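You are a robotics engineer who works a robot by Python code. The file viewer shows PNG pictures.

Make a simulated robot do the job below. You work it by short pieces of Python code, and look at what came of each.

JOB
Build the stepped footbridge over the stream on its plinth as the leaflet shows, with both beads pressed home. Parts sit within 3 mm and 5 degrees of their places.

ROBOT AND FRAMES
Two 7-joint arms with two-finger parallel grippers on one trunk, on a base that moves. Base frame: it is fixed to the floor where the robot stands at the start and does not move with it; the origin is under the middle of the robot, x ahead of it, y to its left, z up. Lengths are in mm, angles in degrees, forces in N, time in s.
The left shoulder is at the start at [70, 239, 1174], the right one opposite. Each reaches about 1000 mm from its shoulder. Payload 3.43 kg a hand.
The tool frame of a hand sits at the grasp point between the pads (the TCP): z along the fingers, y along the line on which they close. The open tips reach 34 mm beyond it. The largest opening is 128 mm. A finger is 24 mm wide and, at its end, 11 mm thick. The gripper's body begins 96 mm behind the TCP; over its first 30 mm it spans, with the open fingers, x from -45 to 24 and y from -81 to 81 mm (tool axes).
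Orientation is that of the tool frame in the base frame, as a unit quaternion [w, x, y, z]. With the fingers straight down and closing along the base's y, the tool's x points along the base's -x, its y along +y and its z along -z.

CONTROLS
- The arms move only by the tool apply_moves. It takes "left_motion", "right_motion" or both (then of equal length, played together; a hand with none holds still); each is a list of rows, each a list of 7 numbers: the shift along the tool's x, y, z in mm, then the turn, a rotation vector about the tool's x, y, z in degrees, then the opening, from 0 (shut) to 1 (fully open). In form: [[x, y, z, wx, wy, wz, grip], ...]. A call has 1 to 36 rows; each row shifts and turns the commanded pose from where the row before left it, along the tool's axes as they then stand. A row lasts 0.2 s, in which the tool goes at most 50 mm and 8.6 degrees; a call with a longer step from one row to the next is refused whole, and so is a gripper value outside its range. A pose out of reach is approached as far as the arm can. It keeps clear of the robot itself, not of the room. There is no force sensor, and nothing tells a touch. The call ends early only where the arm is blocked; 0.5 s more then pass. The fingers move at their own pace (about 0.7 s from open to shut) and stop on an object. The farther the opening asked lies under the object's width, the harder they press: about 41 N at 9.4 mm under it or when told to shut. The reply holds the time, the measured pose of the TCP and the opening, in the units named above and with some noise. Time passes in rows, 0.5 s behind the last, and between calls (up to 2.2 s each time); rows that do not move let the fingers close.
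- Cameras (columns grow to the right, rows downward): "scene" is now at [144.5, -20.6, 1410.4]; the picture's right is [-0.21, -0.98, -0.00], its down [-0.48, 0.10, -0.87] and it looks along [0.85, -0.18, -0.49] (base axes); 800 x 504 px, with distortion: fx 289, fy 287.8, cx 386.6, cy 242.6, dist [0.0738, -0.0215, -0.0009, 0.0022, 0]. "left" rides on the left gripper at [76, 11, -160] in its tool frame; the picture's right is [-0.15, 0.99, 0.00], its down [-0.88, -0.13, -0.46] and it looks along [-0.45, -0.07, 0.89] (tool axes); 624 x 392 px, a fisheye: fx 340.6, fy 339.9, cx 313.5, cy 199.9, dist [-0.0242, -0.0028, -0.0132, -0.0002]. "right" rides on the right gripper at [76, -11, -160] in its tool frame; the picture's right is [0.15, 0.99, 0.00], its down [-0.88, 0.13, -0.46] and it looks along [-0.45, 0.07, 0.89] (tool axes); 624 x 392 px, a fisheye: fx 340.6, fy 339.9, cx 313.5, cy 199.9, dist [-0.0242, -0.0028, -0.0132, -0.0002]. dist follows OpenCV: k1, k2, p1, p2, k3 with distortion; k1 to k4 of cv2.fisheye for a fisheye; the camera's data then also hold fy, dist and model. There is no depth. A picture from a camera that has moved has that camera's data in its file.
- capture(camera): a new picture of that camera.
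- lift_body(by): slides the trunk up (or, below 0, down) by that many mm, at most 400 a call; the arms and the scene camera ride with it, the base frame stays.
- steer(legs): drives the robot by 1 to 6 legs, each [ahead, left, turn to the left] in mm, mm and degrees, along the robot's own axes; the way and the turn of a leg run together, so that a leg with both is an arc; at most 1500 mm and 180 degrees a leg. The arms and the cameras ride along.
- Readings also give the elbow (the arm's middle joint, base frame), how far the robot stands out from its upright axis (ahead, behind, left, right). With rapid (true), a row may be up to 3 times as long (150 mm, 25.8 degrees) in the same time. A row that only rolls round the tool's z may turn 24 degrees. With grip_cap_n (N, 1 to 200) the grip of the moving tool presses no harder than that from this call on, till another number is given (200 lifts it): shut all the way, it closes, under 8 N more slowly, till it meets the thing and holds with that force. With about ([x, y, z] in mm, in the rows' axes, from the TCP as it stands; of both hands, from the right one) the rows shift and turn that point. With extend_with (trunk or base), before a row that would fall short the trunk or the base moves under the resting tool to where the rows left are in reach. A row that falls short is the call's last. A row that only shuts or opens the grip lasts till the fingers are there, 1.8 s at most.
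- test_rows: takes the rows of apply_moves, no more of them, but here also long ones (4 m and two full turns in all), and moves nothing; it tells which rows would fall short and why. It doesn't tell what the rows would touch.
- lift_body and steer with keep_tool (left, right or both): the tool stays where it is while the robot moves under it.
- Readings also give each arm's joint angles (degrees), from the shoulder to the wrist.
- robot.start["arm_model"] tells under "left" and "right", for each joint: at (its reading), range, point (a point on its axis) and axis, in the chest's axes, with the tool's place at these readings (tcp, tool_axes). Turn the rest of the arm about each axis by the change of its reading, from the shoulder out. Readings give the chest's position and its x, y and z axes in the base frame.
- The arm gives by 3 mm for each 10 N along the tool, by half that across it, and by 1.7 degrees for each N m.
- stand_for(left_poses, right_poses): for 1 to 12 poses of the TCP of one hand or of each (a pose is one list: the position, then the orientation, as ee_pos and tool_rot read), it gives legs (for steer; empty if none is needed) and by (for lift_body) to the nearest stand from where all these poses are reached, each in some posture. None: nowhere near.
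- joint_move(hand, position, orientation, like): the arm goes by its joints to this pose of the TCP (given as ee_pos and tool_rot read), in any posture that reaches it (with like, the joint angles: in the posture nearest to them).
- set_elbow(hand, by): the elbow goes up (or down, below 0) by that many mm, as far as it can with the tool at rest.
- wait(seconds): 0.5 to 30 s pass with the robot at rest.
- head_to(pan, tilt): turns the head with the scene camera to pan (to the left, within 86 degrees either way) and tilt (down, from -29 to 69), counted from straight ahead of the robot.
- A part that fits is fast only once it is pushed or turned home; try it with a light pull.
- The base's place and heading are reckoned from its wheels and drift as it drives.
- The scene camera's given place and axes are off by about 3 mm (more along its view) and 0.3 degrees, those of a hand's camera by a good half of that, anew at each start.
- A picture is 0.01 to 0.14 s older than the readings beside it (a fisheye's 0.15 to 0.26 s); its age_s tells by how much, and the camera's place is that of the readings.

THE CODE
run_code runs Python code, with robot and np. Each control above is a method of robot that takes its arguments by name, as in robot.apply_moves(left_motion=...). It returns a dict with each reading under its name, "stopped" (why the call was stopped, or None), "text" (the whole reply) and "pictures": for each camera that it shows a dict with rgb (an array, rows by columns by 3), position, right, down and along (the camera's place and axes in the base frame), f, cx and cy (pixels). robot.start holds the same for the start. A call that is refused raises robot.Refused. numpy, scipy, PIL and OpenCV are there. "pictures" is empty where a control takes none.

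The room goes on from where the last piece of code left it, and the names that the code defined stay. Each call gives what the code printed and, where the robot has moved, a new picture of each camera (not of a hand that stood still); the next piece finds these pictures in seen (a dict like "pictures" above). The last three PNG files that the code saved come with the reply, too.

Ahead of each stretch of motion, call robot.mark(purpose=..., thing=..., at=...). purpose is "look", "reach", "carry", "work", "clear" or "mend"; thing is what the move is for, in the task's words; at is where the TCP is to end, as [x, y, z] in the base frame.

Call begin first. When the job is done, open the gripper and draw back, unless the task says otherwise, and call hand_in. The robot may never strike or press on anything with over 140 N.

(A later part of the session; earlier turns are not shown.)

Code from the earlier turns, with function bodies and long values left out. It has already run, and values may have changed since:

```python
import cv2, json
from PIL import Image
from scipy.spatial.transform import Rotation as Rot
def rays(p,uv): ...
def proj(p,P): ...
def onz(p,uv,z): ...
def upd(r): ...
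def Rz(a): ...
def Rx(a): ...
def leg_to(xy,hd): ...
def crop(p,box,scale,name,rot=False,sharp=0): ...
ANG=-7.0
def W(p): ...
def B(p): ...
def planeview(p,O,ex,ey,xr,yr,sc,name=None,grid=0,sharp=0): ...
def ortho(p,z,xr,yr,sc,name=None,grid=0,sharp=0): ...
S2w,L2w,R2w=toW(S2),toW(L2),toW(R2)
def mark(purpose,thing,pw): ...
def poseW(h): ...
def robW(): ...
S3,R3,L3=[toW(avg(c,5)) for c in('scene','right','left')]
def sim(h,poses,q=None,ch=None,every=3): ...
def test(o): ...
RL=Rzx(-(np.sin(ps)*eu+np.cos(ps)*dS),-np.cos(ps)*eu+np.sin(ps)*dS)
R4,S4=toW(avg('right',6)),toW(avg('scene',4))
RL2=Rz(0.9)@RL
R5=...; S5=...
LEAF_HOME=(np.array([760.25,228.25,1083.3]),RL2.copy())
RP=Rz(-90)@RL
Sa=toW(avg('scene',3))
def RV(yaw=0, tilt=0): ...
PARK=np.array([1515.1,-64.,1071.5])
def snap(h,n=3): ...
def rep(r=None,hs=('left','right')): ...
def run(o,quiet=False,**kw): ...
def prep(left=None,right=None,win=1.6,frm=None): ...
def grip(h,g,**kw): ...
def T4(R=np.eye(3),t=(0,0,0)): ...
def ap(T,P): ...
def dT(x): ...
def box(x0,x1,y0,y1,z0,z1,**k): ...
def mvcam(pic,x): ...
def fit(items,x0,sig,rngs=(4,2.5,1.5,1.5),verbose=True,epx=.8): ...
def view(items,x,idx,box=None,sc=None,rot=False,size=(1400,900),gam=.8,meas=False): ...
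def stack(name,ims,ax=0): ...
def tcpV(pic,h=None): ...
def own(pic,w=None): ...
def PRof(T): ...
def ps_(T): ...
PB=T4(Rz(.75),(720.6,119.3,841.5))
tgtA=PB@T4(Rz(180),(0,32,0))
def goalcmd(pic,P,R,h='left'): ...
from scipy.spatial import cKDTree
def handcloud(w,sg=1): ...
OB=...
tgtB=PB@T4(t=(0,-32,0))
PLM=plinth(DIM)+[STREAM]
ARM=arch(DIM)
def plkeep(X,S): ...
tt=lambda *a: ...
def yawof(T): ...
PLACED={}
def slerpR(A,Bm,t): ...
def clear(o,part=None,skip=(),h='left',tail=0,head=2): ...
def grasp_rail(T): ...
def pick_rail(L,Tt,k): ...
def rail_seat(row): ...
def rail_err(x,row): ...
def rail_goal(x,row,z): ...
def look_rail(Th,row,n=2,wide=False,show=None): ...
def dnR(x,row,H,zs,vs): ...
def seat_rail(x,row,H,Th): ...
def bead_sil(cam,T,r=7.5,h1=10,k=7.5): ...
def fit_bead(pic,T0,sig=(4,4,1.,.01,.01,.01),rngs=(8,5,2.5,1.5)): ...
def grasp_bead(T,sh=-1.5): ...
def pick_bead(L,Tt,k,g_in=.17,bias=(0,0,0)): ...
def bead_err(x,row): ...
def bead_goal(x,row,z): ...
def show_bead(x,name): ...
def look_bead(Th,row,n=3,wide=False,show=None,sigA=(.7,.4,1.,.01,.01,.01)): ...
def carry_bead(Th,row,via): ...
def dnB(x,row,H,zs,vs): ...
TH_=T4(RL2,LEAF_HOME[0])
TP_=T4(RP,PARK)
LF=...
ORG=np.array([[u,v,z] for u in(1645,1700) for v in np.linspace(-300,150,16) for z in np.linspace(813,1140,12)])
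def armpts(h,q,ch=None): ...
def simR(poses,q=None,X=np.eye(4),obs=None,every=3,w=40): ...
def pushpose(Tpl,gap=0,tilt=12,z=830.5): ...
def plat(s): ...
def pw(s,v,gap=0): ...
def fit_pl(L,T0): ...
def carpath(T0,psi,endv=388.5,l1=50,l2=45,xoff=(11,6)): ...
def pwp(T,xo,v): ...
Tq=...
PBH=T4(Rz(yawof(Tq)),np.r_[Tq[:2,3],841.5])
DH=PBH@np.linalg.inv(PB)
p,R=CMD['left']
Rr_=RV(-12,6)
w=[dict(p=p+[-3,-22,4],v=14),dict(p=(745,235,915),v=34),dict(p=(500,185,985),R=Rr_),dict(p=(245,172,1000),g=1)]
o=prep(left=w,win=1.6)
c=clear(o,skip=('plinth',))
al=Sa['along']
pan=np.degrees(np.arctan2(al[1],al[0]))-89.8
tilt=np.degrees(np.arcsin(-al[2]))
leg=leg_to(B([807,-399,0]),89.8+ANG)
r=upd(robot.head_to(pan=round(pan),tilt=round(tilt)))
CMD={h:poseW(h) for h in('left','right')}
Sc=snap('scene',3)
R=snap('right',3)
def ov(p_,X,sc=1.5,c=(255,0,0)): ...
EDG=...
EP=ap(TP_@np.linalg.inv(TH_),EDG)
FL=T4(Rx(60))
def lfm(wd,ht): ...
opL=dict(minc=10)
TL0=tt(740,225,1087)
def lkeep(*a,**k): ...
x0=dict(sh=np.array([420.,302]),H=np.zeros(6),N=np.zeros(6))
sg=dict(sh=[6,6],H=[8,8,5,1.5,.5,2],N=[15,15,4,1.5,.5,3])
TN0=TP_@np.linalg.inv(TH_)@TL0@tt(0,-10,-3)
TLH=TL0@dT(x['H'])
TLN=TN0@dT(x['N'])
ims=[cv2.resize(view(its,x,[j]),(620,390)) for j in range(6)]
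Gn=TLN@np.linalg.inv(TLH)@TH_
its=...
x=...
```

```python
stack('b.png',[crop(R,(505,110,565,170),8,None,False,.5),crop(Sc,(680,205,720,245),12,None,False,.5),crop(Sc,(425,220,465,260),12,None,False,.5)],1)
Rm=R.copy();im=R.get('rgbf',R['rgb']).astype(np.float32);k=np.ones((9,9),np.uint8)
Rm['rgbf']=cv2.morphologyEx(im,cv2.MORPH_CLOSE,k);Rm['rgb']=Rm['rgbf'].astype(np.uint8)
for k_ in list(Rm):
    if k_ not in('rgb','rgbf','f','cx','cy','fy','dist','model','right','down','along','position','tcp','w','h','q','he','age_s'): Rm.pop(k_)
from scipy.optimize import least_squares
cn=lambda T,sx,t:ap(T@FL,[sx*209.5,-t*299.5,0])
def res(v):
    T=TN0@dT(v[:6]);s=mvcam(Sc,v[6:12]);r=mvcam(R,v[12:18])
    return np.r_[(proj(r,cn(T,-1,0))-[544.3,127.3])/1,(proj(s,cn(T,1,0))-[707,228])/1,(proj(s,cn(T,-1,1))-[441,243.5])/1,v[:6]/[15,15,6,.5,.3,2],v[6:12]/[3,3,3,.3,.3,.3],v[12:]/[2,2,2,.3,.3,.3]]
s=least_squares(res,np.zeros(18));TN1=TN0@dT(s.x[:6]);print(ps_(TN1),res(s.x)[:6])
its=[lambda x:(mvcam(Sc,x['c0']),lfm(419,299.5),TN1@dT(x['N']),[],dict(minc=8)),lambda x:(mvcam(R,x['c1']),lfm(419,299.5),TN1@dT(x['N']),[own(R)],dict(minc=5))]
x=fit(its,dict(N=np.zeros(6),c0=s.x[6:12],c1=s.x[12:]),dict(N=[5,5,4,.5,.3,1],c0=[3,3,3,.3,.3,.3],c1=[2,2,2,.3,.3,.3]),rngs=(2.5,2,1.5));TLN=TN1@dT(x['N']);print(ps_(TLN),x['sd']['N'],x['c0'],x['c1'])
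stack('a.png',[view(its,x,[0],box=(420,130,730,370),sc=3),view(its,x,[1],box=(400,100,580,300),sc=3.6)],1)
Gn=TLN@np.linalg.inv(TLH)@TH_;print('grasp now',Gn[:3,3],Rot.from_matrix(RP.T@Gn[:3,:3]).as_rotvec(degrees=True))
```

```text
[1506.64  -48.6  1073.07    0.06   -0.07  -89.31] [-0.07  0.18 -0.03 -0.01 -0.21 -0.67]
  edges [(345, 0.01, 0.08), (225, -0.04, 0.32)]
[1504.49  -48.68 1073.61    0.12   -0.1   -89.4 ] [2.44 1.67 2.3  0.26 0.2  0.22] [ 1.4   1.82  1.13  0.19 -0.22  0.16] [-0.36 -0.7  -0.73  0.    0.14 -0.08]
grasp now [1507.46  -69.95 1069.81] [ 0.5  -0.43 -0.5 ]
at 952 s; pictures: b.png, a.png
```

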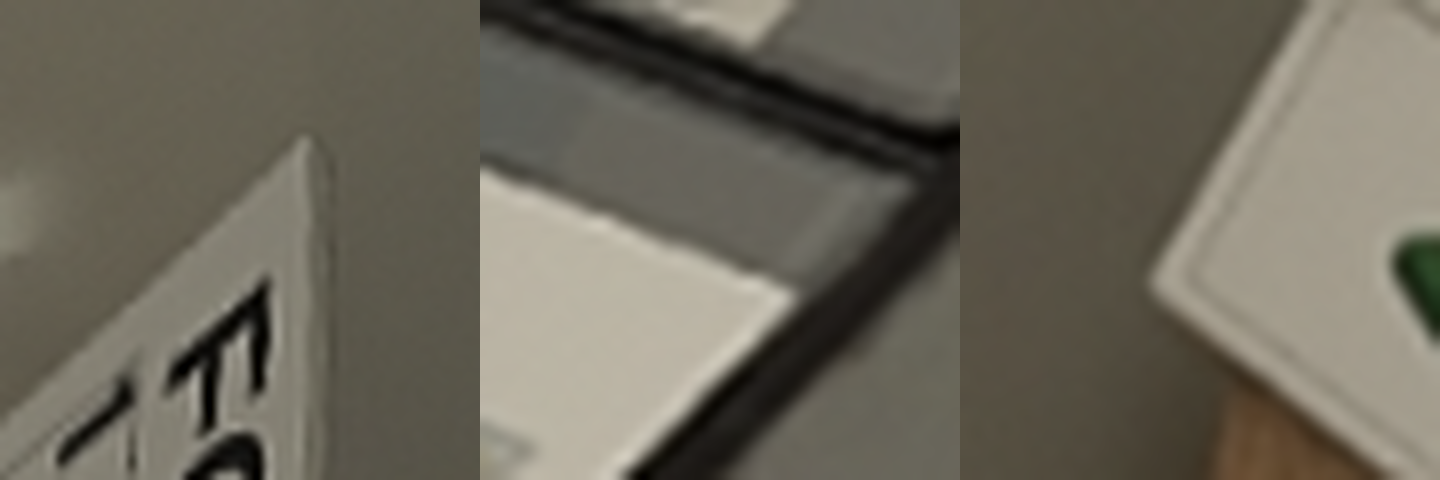

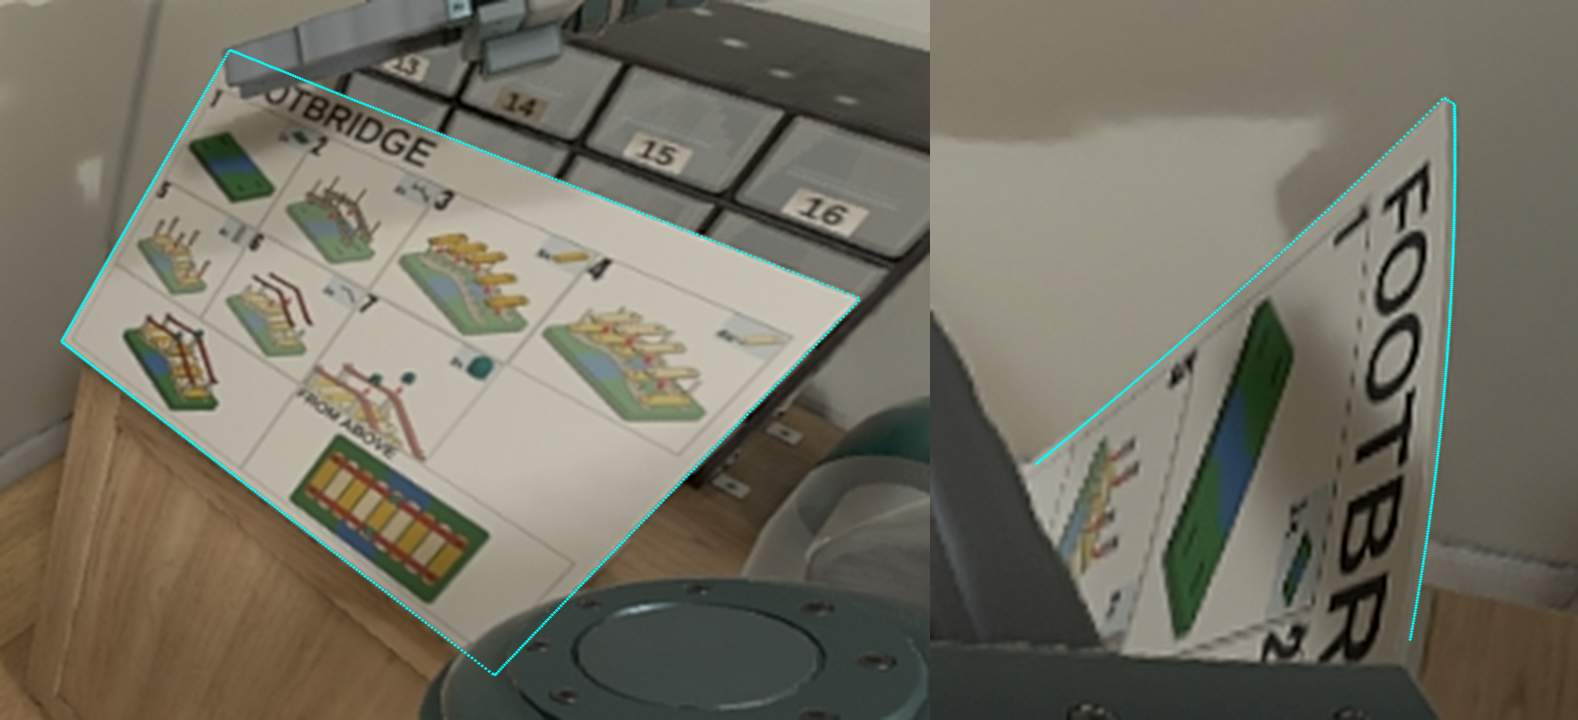

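```python
d=rays(Sc,[757,187])[0];print('organiser top corner',[np.round(Sc['position']+d*(u-Sc['position'][0])/d[0]) for u in(1630,1645,1660)])
d=rays(Sc,[684,273])[0];print('organiser foot',onz(Sc,[672,303],812))
LFd=np.vstack([LF,[[u,74+151*s,825.5+261.5*s] for u in np.linspace(530,950,85) for s in np.linspace(.8,1,13)]]);LFN=ap(Gn@np.linalg.inv(TH_),LFd)
Pg,Rg=PRof(Gn);nrm=Rg[:,1];ups=TLN[:3,:3]@Rx(60)[:,1];print(ups,nrm)
pre=Pg+ups*40-nrm*8;p,R_=CMD['right']
w=[dict(p=(1445,-15,1138),R=slerpR(R_,Rg,.6),v=34),dict(p=pre+[-4,0,24],R=Rg,g=.45,v=26),dict(p=pre,v=12)]
o=prep(right=w,win=1.4);simR(o['right'][0]+[(Pg,Rg)],obs=dict(leaf=LFN,org=ORG-[8,0,0]),every=1,w=58);test(o)
```

```text
organiser top corner [array([1630., -269., 1109.]), array([1645., -269., 1104.]), array([1660., -269., 1098.])]
organiser foot [1642.68 -306.74  812.  ]
[0.5  0.01 0.87] [ 0.87  0.01 -0.5 ]
0 [1386.   41. 1133.] q [ 46. 117. -59. 105.  -7.  46. -50.] e 0.1 elb [1435. -446. 1305.] {'leaf': (126, 43), 'org': (152, 106)}
1 [1395.   33. 1133.] q [ 47. 119. -61. 106.  -6.  45. -51.] e 0.2 elb [1431. -456. 1309.] {'leaf': (125, 43), 'org': (151, 104)}
2 [1415.   14. 1135.] q [ 49. 122. -65. 106.  -4.  44. -51.] e 0.0 elb [1421. -478. 1316.] {'leaf': (124, 47), 'org': (147, 91)}
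3 [1438.   -8. 1137.] q [ 51. 125. -68. 107.  -3.  42. -52.] e 0.0 elb [1409. -500. 1322.] {'leaf': (124, 43), 'org': (143, 77)}
4 [1458.  -25. 1137.] q [ 53. 127. -71. 106.  -2.  42. -52.] e 0.0 elb [1402. -514. 1324.] {'leaf': (124, 32), 'org': (135, 64)}
5 [1477.  -40. 1136.] q [ 54. 128. -73. 104.  -2.  43. -53.] e 0.0 elb [1397. -524. 1323.] {'leaf': (124, 19), 'org': (124, 49)}
6 [1497.  -55. 1134.] q [ 55. 130. -75. 103.  -2.  44. -54.] e 0.0 elb [1393. -533. 1322.] {'leaf': (125, 20), 'org': (113, 36)}
7 [1512.  -66. 1131.] q [ 56. 130. -77. 101.  -1.  44. -54.] e 0.0 elb [1390. -539. 1320.] {'leaf': (127, 27), 'org': (101, 24)}
8 [1518.  -70. 1122.] q [ 57. 130. -78. 101.  -1.  44. -55.] e 0.2 elb [1392. -540. 1315.] {'leaf': (120, 27), 'org': (93, 16)}
9 [1520.  -70. 1112.] q [ 58. 129. -80. 101.  -1.  44. -56.] e 0.2 elb [1394. -539. 1309.] {'leaf': (112, 27), 'org': (86, 10)}
10 [1520.  -70. 1108.] q [ 58. 129. -80. 100.  -1.  43. -56.] e 0.0 elb [1396. -539. 1307.] {'leaf': (109, 27), 'org': (84, 7)}
11 [1507.  -70. 1070.] q [ 62. 128. -86. 103.  -2.  40. -60.] e 0.0 elb [1400. -542. 1289.] {'leaf': (69, 7), 'org': (75, 15)}
10 rows: every row is in reach
at 955 s; pictures: scene
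```

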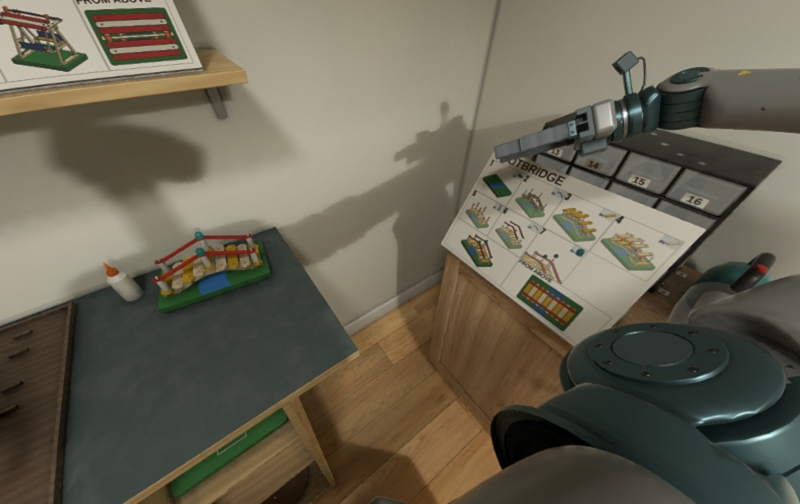

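```python
ORG=np.array([[u,v,z] for u in(1640,1670,1700) for v in np.linspace(-300,150,46) for z in np.linspace(813,1110,31)])
pre=Pg+ups*32-nrm*13
w=[dict(p=(1445,-15,1138),R=slerpR(R_,Rg,.6),v=34),dict(p=pre+[0,0,28],R=Rg,g=.45,v=26),dict(p=pre,v=12)]
o=prep(right=w,win=1.4);simR(o['right'][0],obs=dict(leaf=LFN,org=ORG),every=2,w=58)
if test(o):
    mark('reach','the leaflet',Pg);run(o);R=snap('right',3);Sc=snap('scene',3)
    EN=ap(TLN@np.linalg.inv(TL0),EDG);stack('a.png',[crop(Sc,(420,120,760,370),2.6,None),ov(R,EN,1.66)],1)
```

```text
0 [1386.   41. 1133.] q [ 46. 117. -59. 105.  -7.  46. -50.] e 0.1 elb [1435. -446. 1305.] {'leaf': (126, 43), 'org': (174, 121)}
2 [1416.   13. 1135.] q [ 50. 122. -65. 106.  -4.  43. -51.] e 0.0 elb [1420. -479. 1317.] {'leaf': (124, 47), 'org': (170, 103)}
4 [1460.  -27. 1137.] q [ 53. 128. -71. 106.  -2.  42. -52.] e 0.0 elb [1401. -516. 1324.] {'leaf': (124, 31), 'org': (156, 78)}
6 [1497.  -57. 1133.] q [ 56. 130. -75. 103.  -2.  43. -54.] e 0.0 elb [1391. -535. 1322.] {'leaf': (125, 20), 'org': (132, 53)}
8 [1512.  -70. 1119.] q [ 58. 130. -79. 102.  -1.  43. -55.] e 0.2 elb [1391. -542. 1314.] {'leaf': (114, 20), 'org': (114, 36)}
10 [1512.  -70. 1104.] q [ 59. 129. -81. 102.  -2.  42. -57.] e 0.0 elb [1394. -542. 1306.] {'leaf': (101, 20), 'org': (106, 29)}
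10 rows: every row is in reach
right [1513.    -72.35 1103.6 ] w 57.2 dev [ 0.88 -2.47 -0.42  0.1   0.22 -0.03] elb [1393. -547. 1303.] [ 60. 130. -81. 102.  -2.  43. -56.] t 960.3 chest 1173.9
at 962 s; pictures: scene, right, a.png
```

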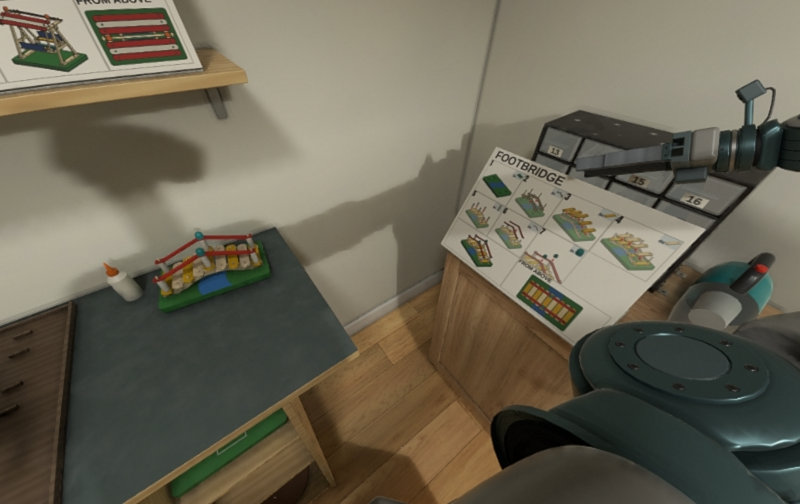

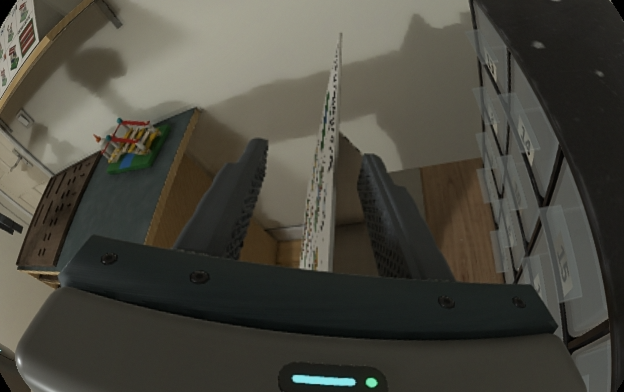

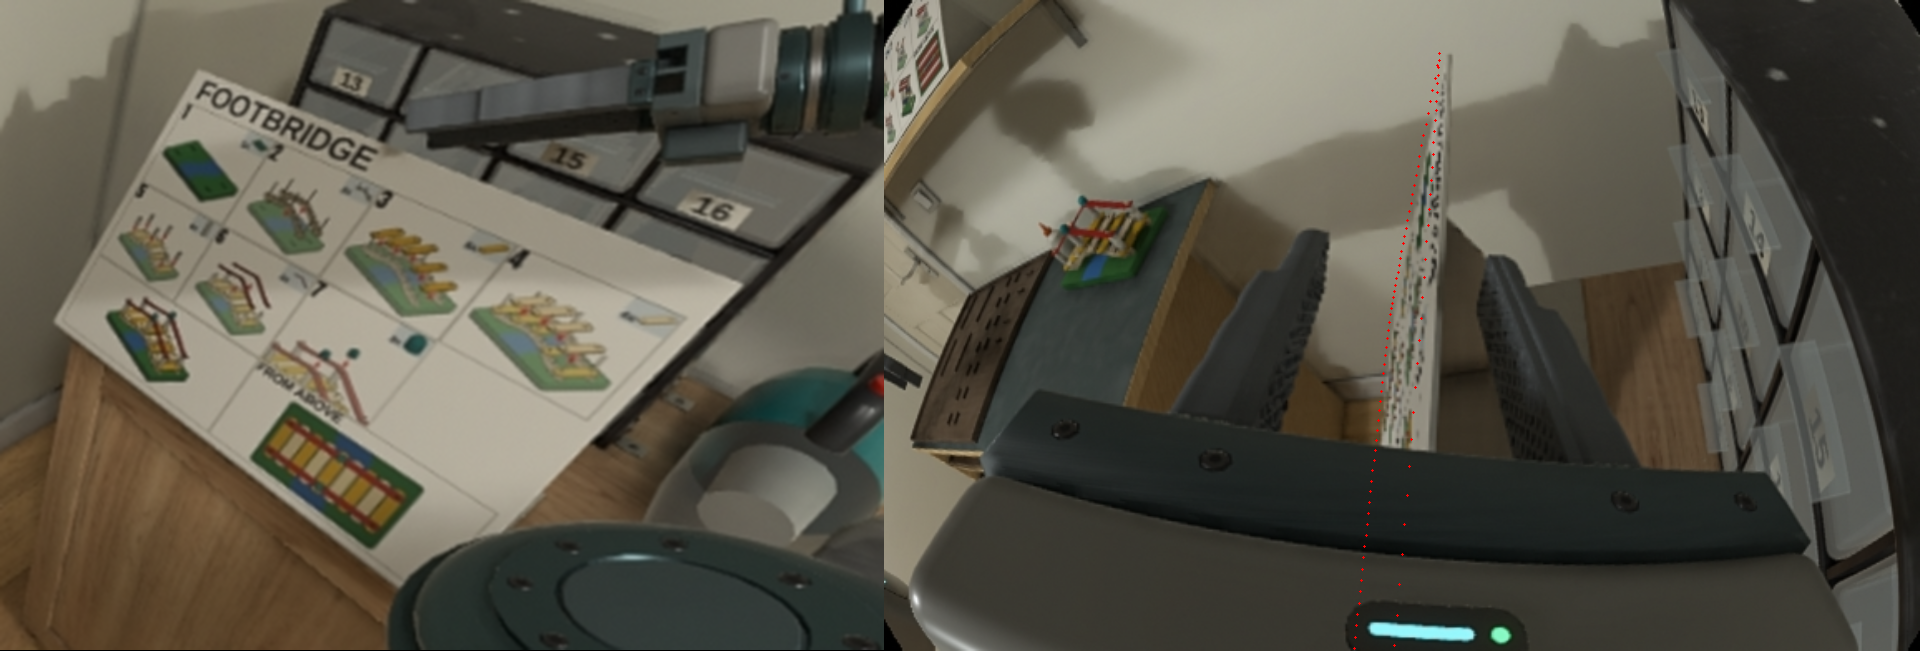

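```python
T0_=TLN@T4(np.eye(3),Rx(60)@[0,0,-3])
its=[lambda x:(mvcam(Sc,x['c0']),lfm(419,299.5),T0_@dT(x['N']),[],dict(minc=8)),lambda x:(R,lfm(419,299.5),T0_@dT(x['N']),[own(R)],dict(minc=5))]
x=fit(its,dict(N=np.zeros(6),c0=np.zeros(6)),dict(N=[4,4,3,.5,.3,1],c0=[4,4,4,.4,.4,.4]),rngs=(4,2.5,1.5));TLN=T0_@dT(x['N']);print(ps_(TLN),x['sd']['N'])
Image.fromarray(view(its,x,[1],box=(240,10,420,290),sc=3)).save('b.png')
Pt,Rt=tcpV(R);Tl=np.linalg.inv(TLN@FL)
print('tcp in sheet frame now',ap(Tl,Pt),' at first grasp',ap(np.linalg.inv(TLH@FL),LEAF_HOME[0]))
Gn=TLN@FL@T4(np.eye(3),[21,-2.5,-1.5]);Rg=TLN[:3,:3]@RL
Pg,Rg=goalcmd(R,Gn[:3,3],Rg,'right');print(Pg,Rot.from_matrix(RP.T@Rg).as_rotvec(degrees=True))
```

```text
edges [(365, 0.04, 0.13), (428, -0.09, 0.58)]
[1505.83  -51.4  1069.93    0.95   -0.3   -89.35] [2.69 0.81 1.99 0.07 0.22 0.1 ]
tcp in sheet frame now [20.01 34.08 10.84]  at first grasp [21.29 -1.96 -4.29]
[1505.17  -71.16 1066.04] [-0.22 -0.67 -0.94]
at 962 s; pictures: b.png
```

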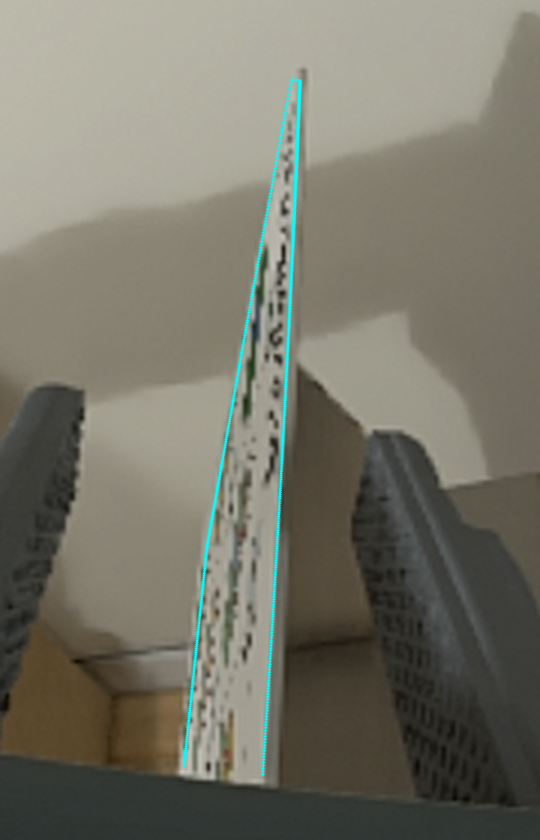

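```python
Gn=TLN@FL@T4(np.eye(3),[21,-.5,-4.2]);Rg=Rz(-89.4)@Rz(-.7)@RL2
Pg,Rg=goalcmd(R,Gn[:3,3],Rg,'right');print(Pg,Rot.from_matrix(RP.T@Rg).as_rotvec(degrees=True))
o=prep(right=[dict(p=Pg+ups*12-nrm*2,R=Rg,v=11,g=.25),dict(p=Pg,v=7,g=.14)],win=1.);run(o);R=snap('right',2)
stack('a.png',[crop(R5,(220,0,440,290),3,None),crop(R,(220,0,440,290),3,None)],1)
```

```text
[1508.48  -71.12 1066.5 ] [ 0.49 -0.49 -0.26]
right [1509.61  -71.05 1067.7 ] w 18.0 dev [ 1.13  0.06  1.2  -0.05  0.13  0.09] elb [1398. -543. 1284.] [ 63. 128. -87. 104.  -3.  40. -59.] t 966.4 chest 1173.9
at 967 s; pictures: scene, right, a.png
```

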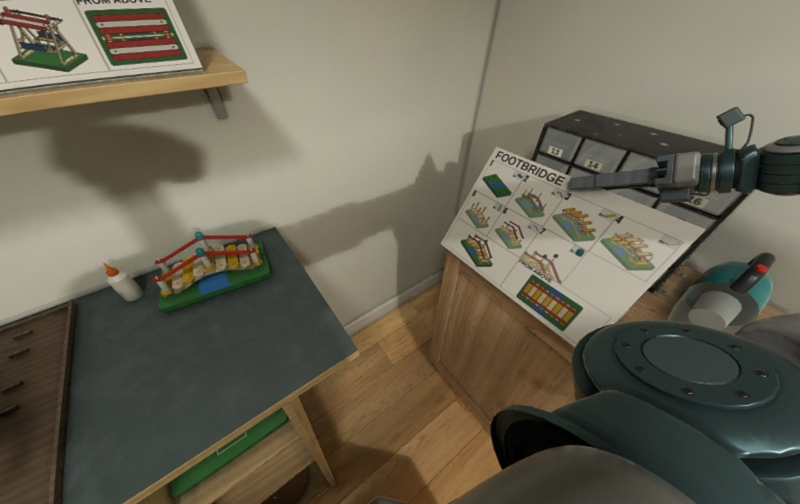

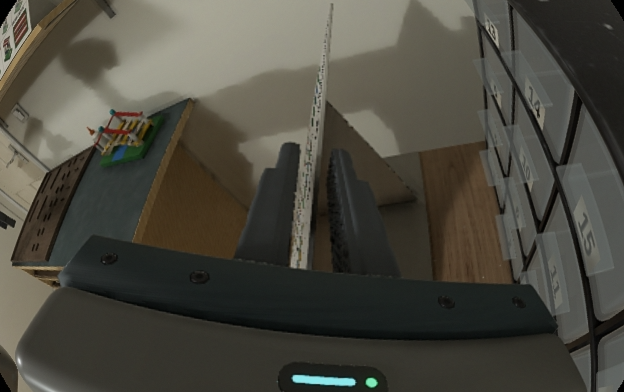

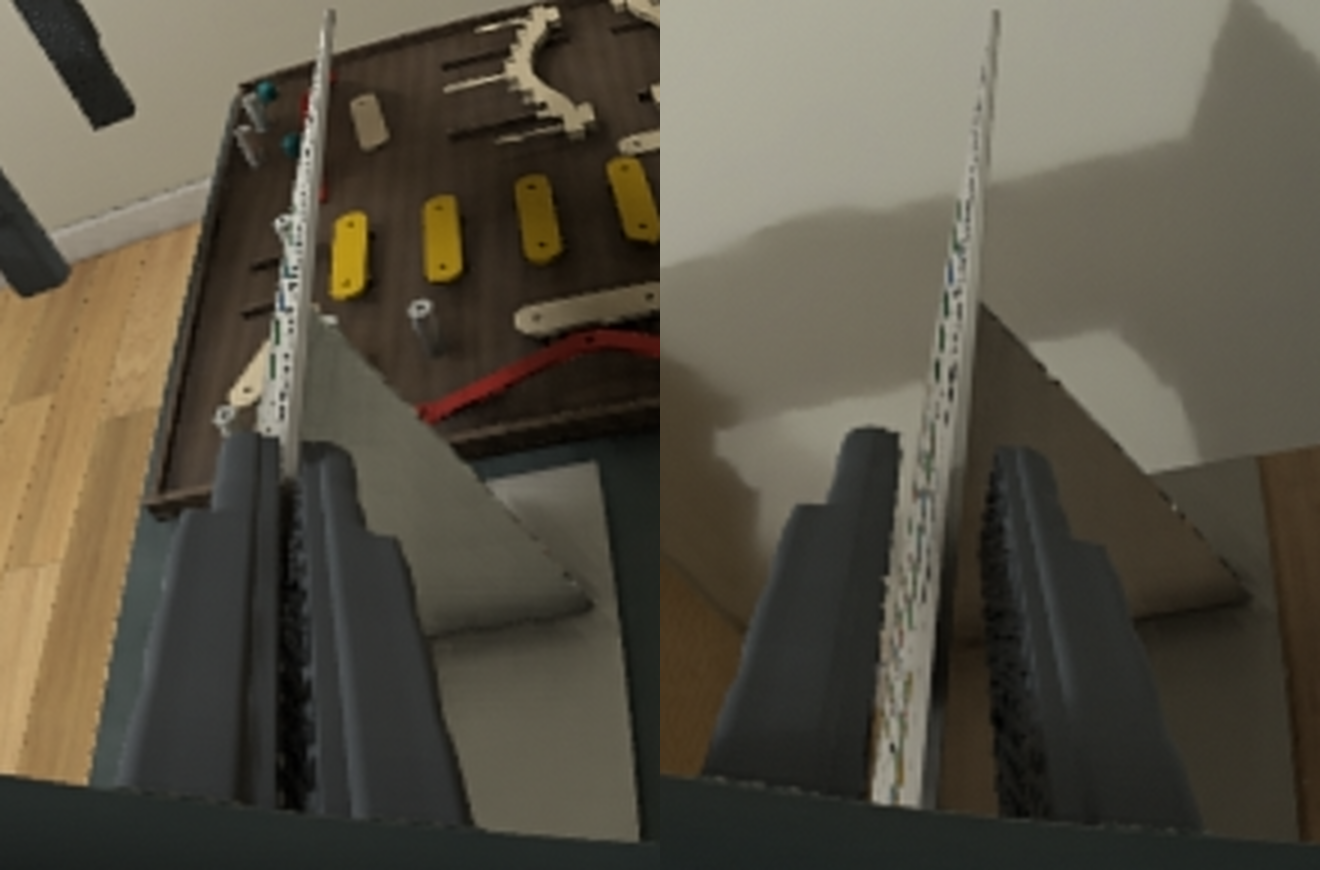

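```python
grip('right',0);R=snap('right',2);R_g=R
stack('a.png',[crop(R5,(220,0,440,290),3,None),crop(R,(220,0,440,290),3,None)],1)
p,R_=CMD['right'];PH=LEAF_HOME[0]+[4,-2,0];RH=RL2
wb=[dict(p=p+[0,0,20],v=9),dict(p=p+[-25,12,32],v=18),dict(p=(1400,10,1105),R=Rz(-80)@RH,v=30,w=5),dict(p=(1120,160,1105),R=Rz(-12)@RH,v=32,w=5),dict(p=(860,200,1096),R=RH,v=32),dict(p=PH+[6,-2,11],v=20),dict(p=PH+[0,0,7],v=6)]
ob=prep(right=wb,win=2.)
LT=ap(np.linalg.inv(TH_),LF)
CT=np.array([[u,v,825.5] for u in np.linspace(520,970,46) for v in np.linspace(0,495,50)]);TRY=np.array([[515,v,z] for v in np.linspace(14,470,92) for z in(826,835.5)])
BR=np.vstack([OB[k] for k in OB if k in('plinth','bottle') or k in PLACED]);P,Rl=poseW('left');LH=handcloud(128)@Rl.T+P
tr={k:cKDTree(v) for k,v in dict(org=ORG,tray=TRY,bridge=BR,lefthand=LH).items()};best={k:1e9 for k in tr};zm=1e9
for P,Rr2 in ob['right'][0]:
    X=LT@Rr2.T+P
    for k in tr: best[k]=min(best[k],tr[k].query(X)[0].min())
    m=(X[:,0]<975)&(X[:,1]>-5)
    if m.any(): zm=min(zm,X[m,2].min())
print(best,'lowest over counter',zm)
simR(ob['right'][0],obs=dict(org=ORG,shelf=np.array([[u,v,z] for u in np.linspace(-20,985,101) for v in np.linspace(288,460,18) for z in(1262,1290)])),every=3,w=3);test(ob)
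```

```text
right [1509.06  -72.33 1067.2 ] w 2.8 dev [ 0.58 -1.21  0.7  -0.06 -0.01  0.01] elb [1399. -546. 1287.] [ 63. 129. -87. 104.  -3.  40. -59.] t 970.4 chest 1173.9
{'org': np.float64(94.25190200305603), 'tray': np.float64(19.16390792709871), 'bridge': np.float64(43.02330557327661), 'lefthand': np.float64(97.19844266950456)} lowest over counter 832.5
0 [1508.  -71. 1066.] q [ 63. 128. -87. 103.  -3.  40. -59.] e 0.0 elb [1400. -543. 1285.] {'org': (90, 17), 'shelf': (629, 633)}
3 [1507.  -70. 1084.] q [ 61. 129. -84. 104.  -3.  40. -57.] e 0.1 elb [1397. -544. 1294.] {'org': (100, 24), 'shelf': (629, 626)}
6 [1462.  -41. 1100.] q [ 58. 128. -78. 110.  -3.  36. -55.] e 0.0 elb [1398. -533. 1308.] {'org': (141, 67), 'shelf': (629, 569)}
9 [1395.   12. 1105.] q [ 53. 122. -70. 113.  -5.  35. -52.] e 0.0 elb [1420. -489. 1307.] {'org': (172, 116), 'shelf': (617, 484)}
12 [1334.   45. 1105.] q [ 48. 115. -61. 111.  -9.  42. -51.] e 0.0 elb [1443. -436. 1290.] {'org': (187, 136), 'shelf': (557, 417)}
15 [1273.   78. 1105.] q [ 41. 104. -48. 108. -18.  51. -46.] e 0.0 elb [1463. -371. 1251.] {'org': (210, 153), 'shelf': (492, 355)}
18 [1213.  110. 1105.] q [ 40.  87. -32. 103. -34.  66. -33.] e 0.0 elb [1469. -284. 1159.] {'org': (178, 186), 'shelf': (420, 299)}
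21 [1152.  143. 1105.] q [ 52.  68. -33.  95. -44.  82. -27.] e 0.0 elb [1432. -176. 1087.] {'org': (207, 231), 'shelf': (343, 250)}
24 [1076.  167. 1103.] q [ 59.  56. -37.  92. -48.  87. -25.] e 0.0 elb [1385.  -99. 1065.] {'org': (254, 308), 'shelf': (259, 188)}
27 [ 983.  181. 1100.] q [ 63.  46. -41.  93. -53.  84. -21.] e 0.0 elb [1336.  -44. 1054.] {'org': (303, 402), 'shelf': (178, 89)}
30 [ 890.  195. 1097.] q [ 66.  36. -46.  90. -57.  82. -19.] e 0.0 elb [1273.    7. 1050.] {'org': (367, 501), 'shelf': (117, 13)}
33 [ 821.  210. 1095.] q [ 68.  28. -49.  86. -60.  80. -19.] e 0.0 elb [1221.   38. 1052.] {'org': (419, 572), 'shelf': (77, 1)}
36 [ 771.  224. 1093.] q [ 70.  22. -51.  82. -62.  78. -18.] e 0.2 elb [1180.   56. 1057.] {'org': (460, 624), 'shelf': (66, 2)}
38 [ 764.  226. 1090.] q [ 70.  21. -51.  81. -63.  78. -19.] e 0.0 elb [1174.   58. 1056.] {'org': (465, 631), 'shelf': (69, 1)}
38 rows: every row is in reach
at 972 s; pictures: scene, right, a.png
```

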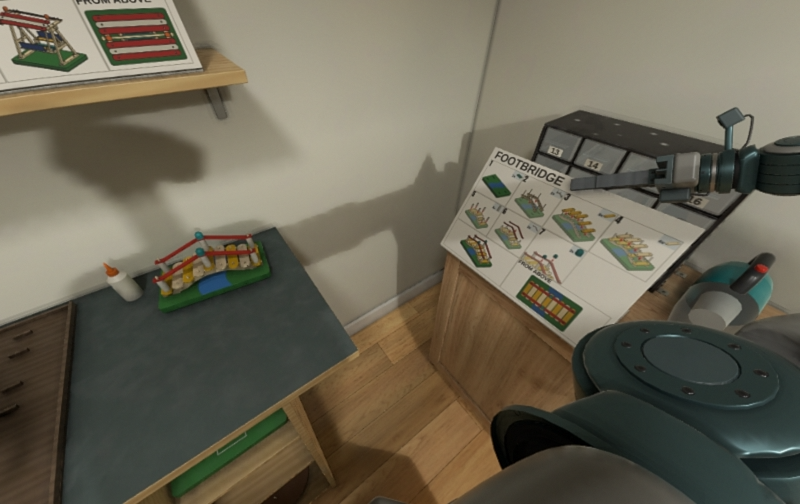

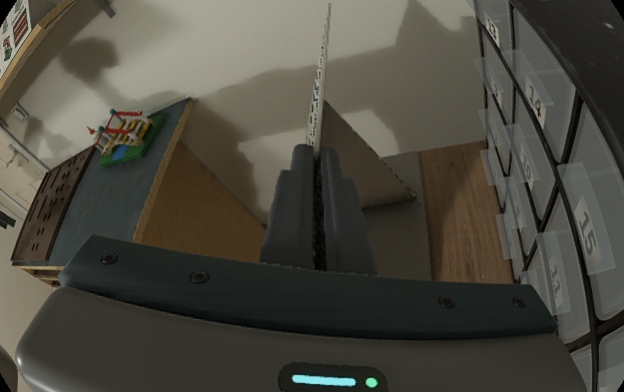

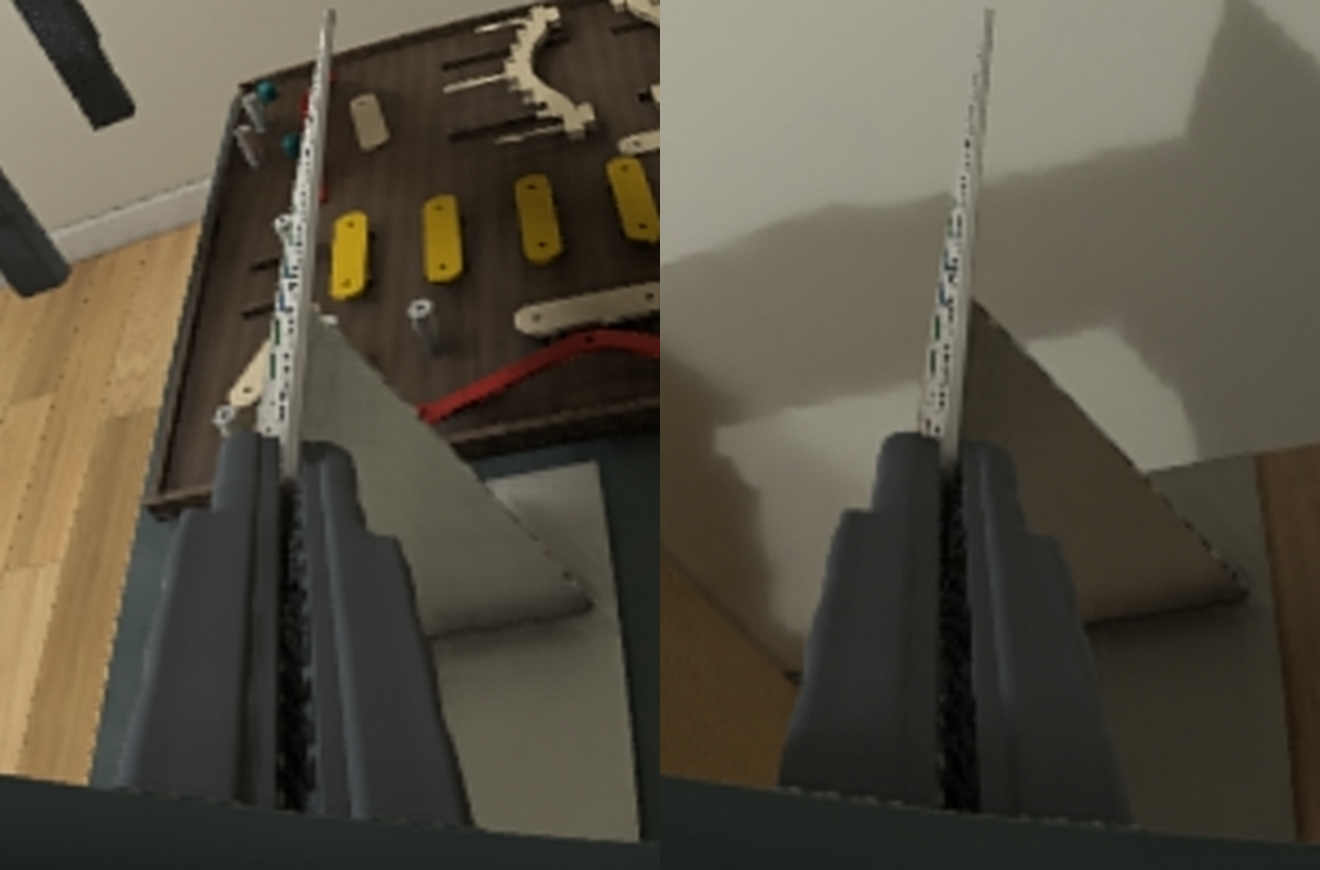

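```python
Sc=snap('scene',3);P,Rr2=poseW('right')
im=planeview(Sc,P+Rr2@[0,-11,0],Rr2[:,2],Rr2[:,0],(-260,40),(-60,140),4,grid=20,sharp=.4);Image.fromarray(im).save('a.png')
print(Rr2.T@(Sc['position']-P))
stack('b.png',[crop(Sc,(690,90,790,190),8,None,False,.4),crop(S5,(150,150,450,350),3,None,False,.4)],1)
```

```text
[-143.27 -732.6  -149.11]
at 976 s; pictures: a.png, b.png
```

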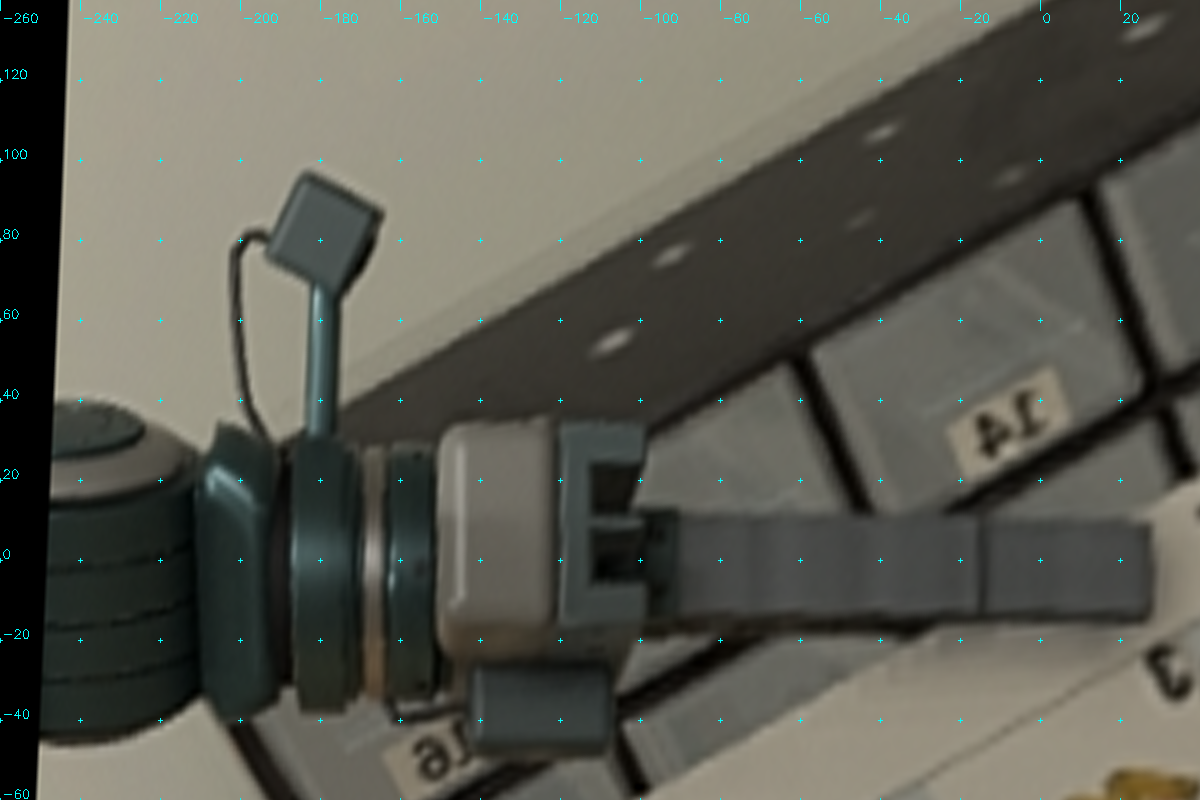

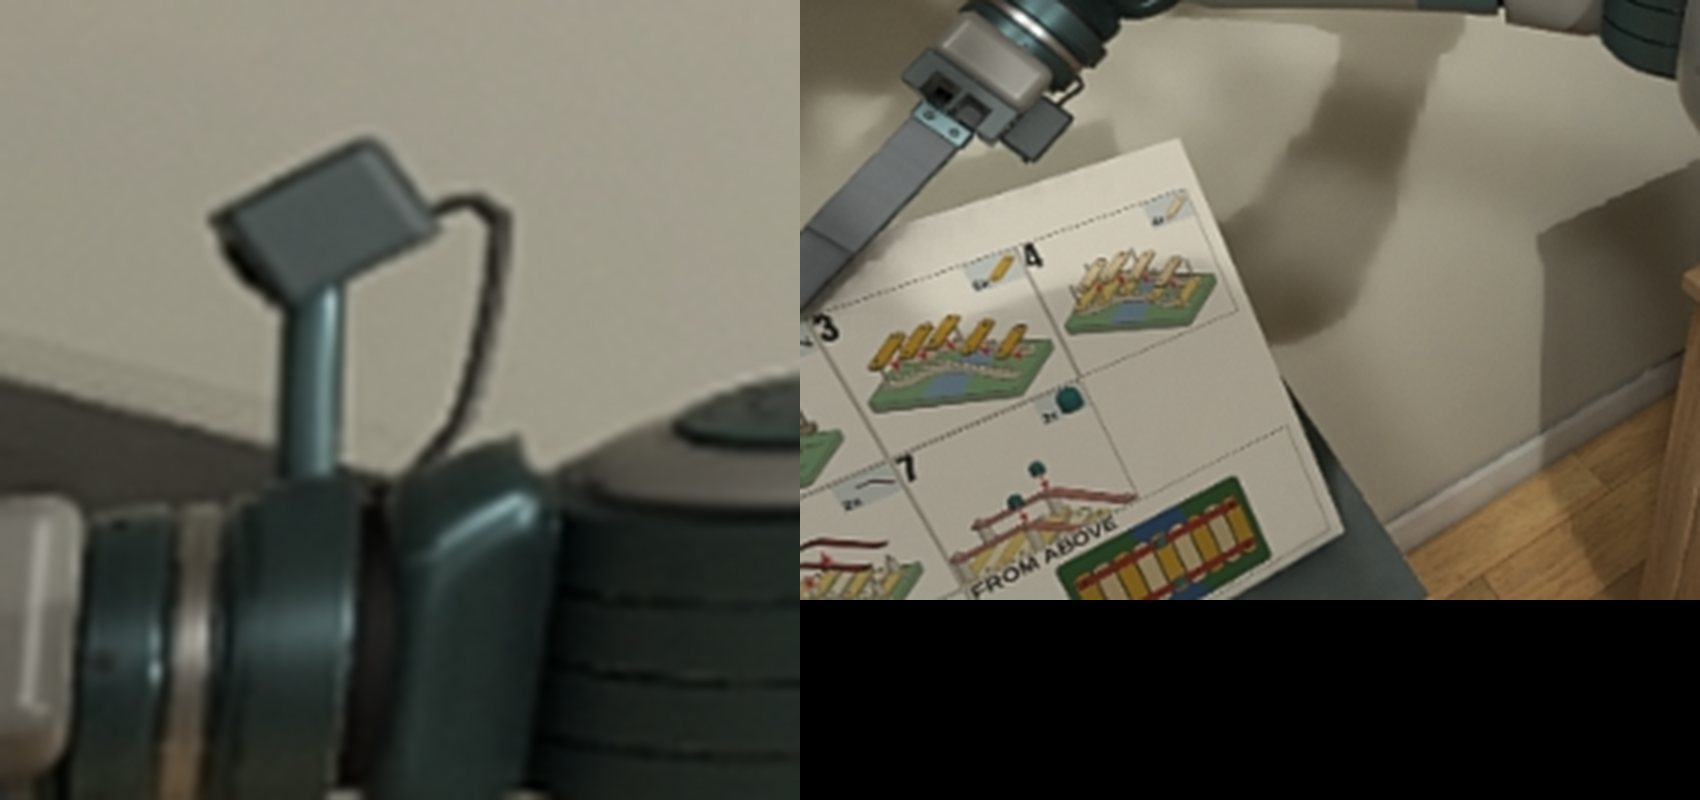

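```python
PH=LEAF_HOME[0]+[4,-5,0];p,R_=CMD['right']
wb=[dict(p=p+[0,0,20],v=10),dict(p=p+[-25,12,32],v=20),dict(p=(1400,10,1105),R=Rz(-80)@RH,v=32,w=5.3),dict(p=(1120,160,1105),R=Rz(-12)@RH,v=34,w=5.3),dict(p=(900,190,1093),R=RH,v=34),dict(p=PH+[10,-3,7.5],v=22),dict(p=PH+[0,0,6],v=8)]
ob=prep(right=wb,win=2.)
if test(ob):
    mark('carry','the leaflet',PH);r=run(ob);R=snap('right',2);Sc=snap('scene',2)
    stack('a.png',[R5['rgb'],R['rgb']],1)
```

```text
36 rows: every row is in reach
right [ 763.19  222.37 1089.8 ] w 2.8 dev [-1.06 -0.88  0.5   0.09  0.08 -0.12] elb [1181.   57. 1053.] [ 70.  22. -51.  84. -63.  76. -17.] t 986.8 chest 1173.7
at 987 s; pictures: scene, right, a.png
```

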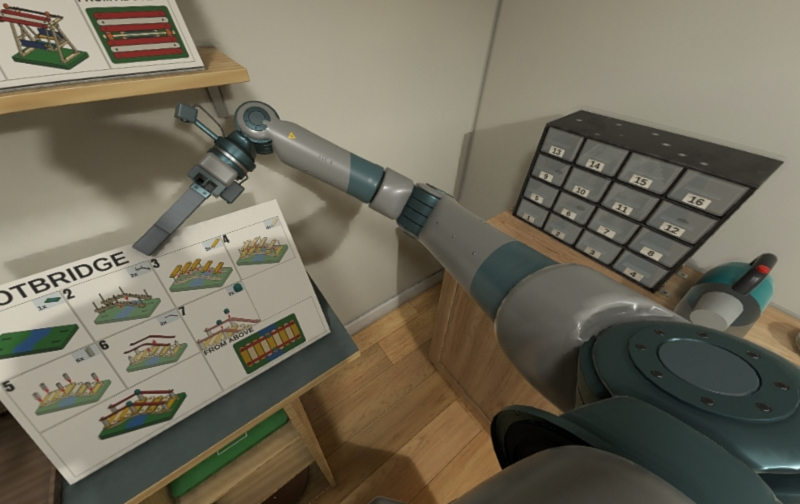

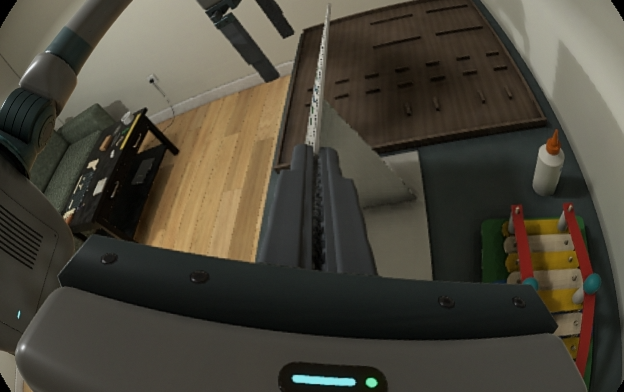

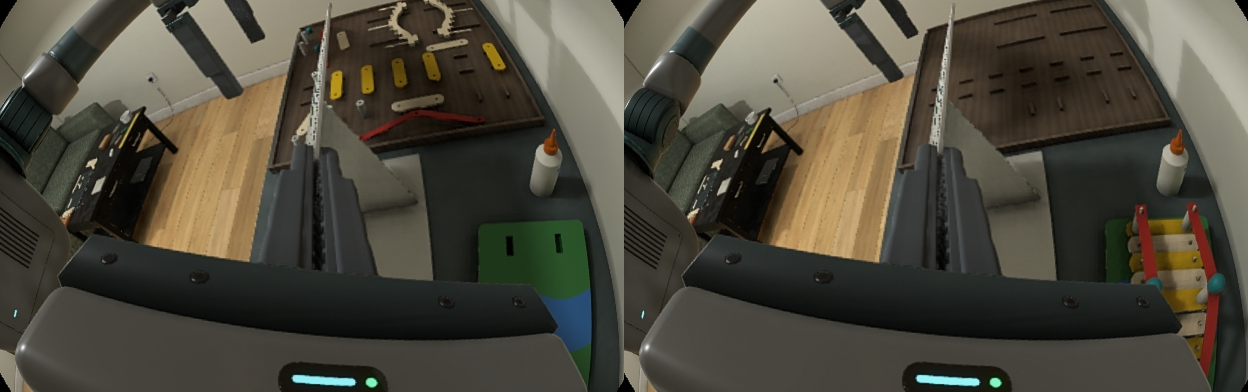

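```python
xr,yr=(470,620),(180,330)
stack('a.png',[ortho(R5,827,xr,yr,4.5,grid=20,sharp=.4),ortho(R,827,xr,yr,4.5,grid=20,sharp=.4),ortho(R,833,xr,yr,4.5,grid=20,sharp=.4)],1)
```

```text
at 987 s; pictures: none, as the robot has not moved
```

```python
im=np.hstack([ortho(R5,827,xr,yr,4,grid=20,sharp=.4),ortho(R,827,xr,yr,4,grid=20,sharp=.4),ortho(R,833,xr,yr,4,grid=20,sharp=.4)]);print(im.shape);Image.fromarray(im).save('c.png')
```

```text
(600, 1800, 3)
at 987 s; pictures: c.png
```

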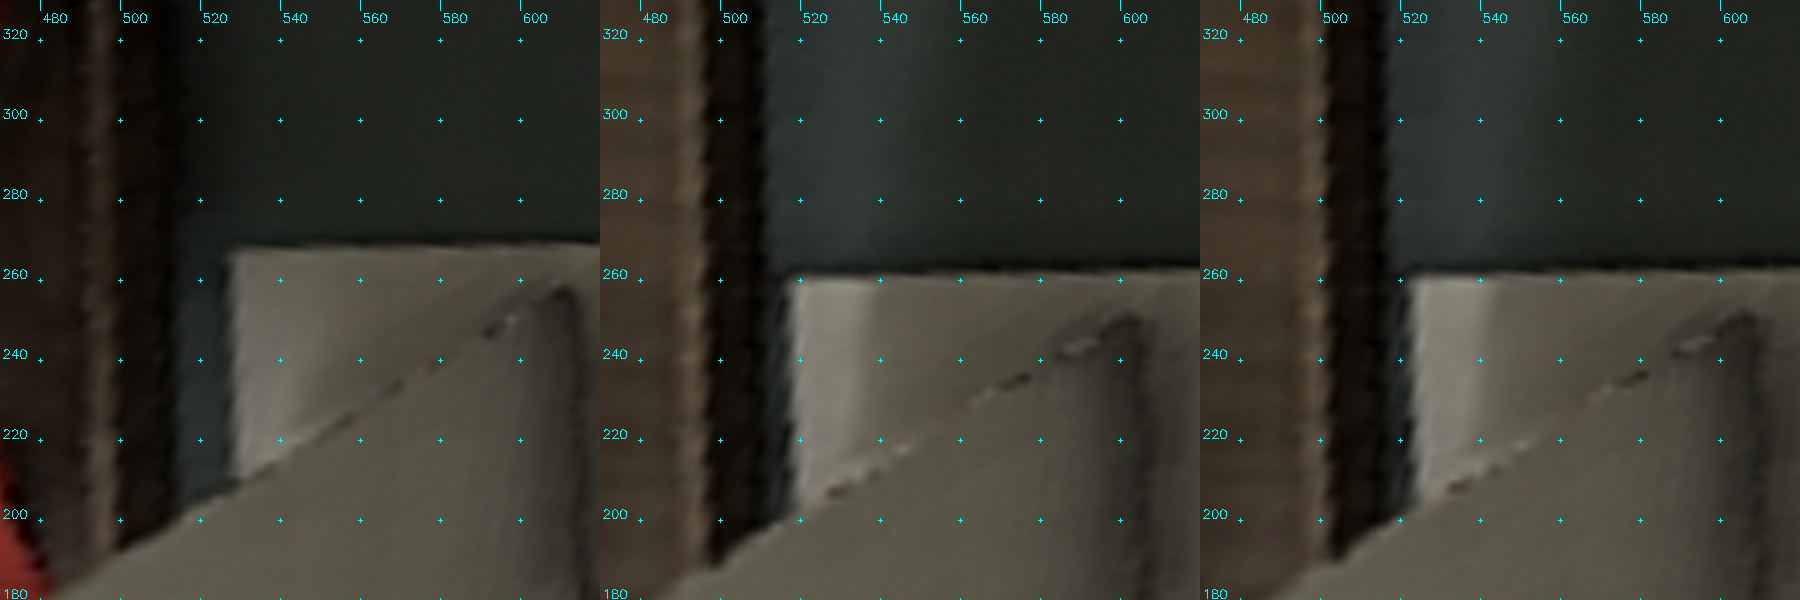

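```python
p,R_=CMD['right']
run(prep(right=[dict(p=p+[3.5,4,-2],v=4),dict(p=np.r_[p[:2]+[3.5,4],1079.5],v=2.5)],win=1.));R=snap('right',2)
im=np.hstack([ortho(R5,827,xr,yr,4,grid=20,sharp=.4),ortho(R,827,xr,yr,4,grid=20,sharp=.4),cv2.resize(crop(R,(220,0,440,290),3,None),(455,600))]);Image.fromarray(im).save('d.png')
```

```text
right [ 766.61  224.9  1086.8 ] w 2.8 dev [-1.14 -2.35  7.3  -0.08 -0.1  -0.38] elb [1185.   58. 1051.] [ 70.  22. -51.  83. -63.  77. -18.] t 988.0 chest 1174.0
at 988 s; pictures: scene, right, d.png
```

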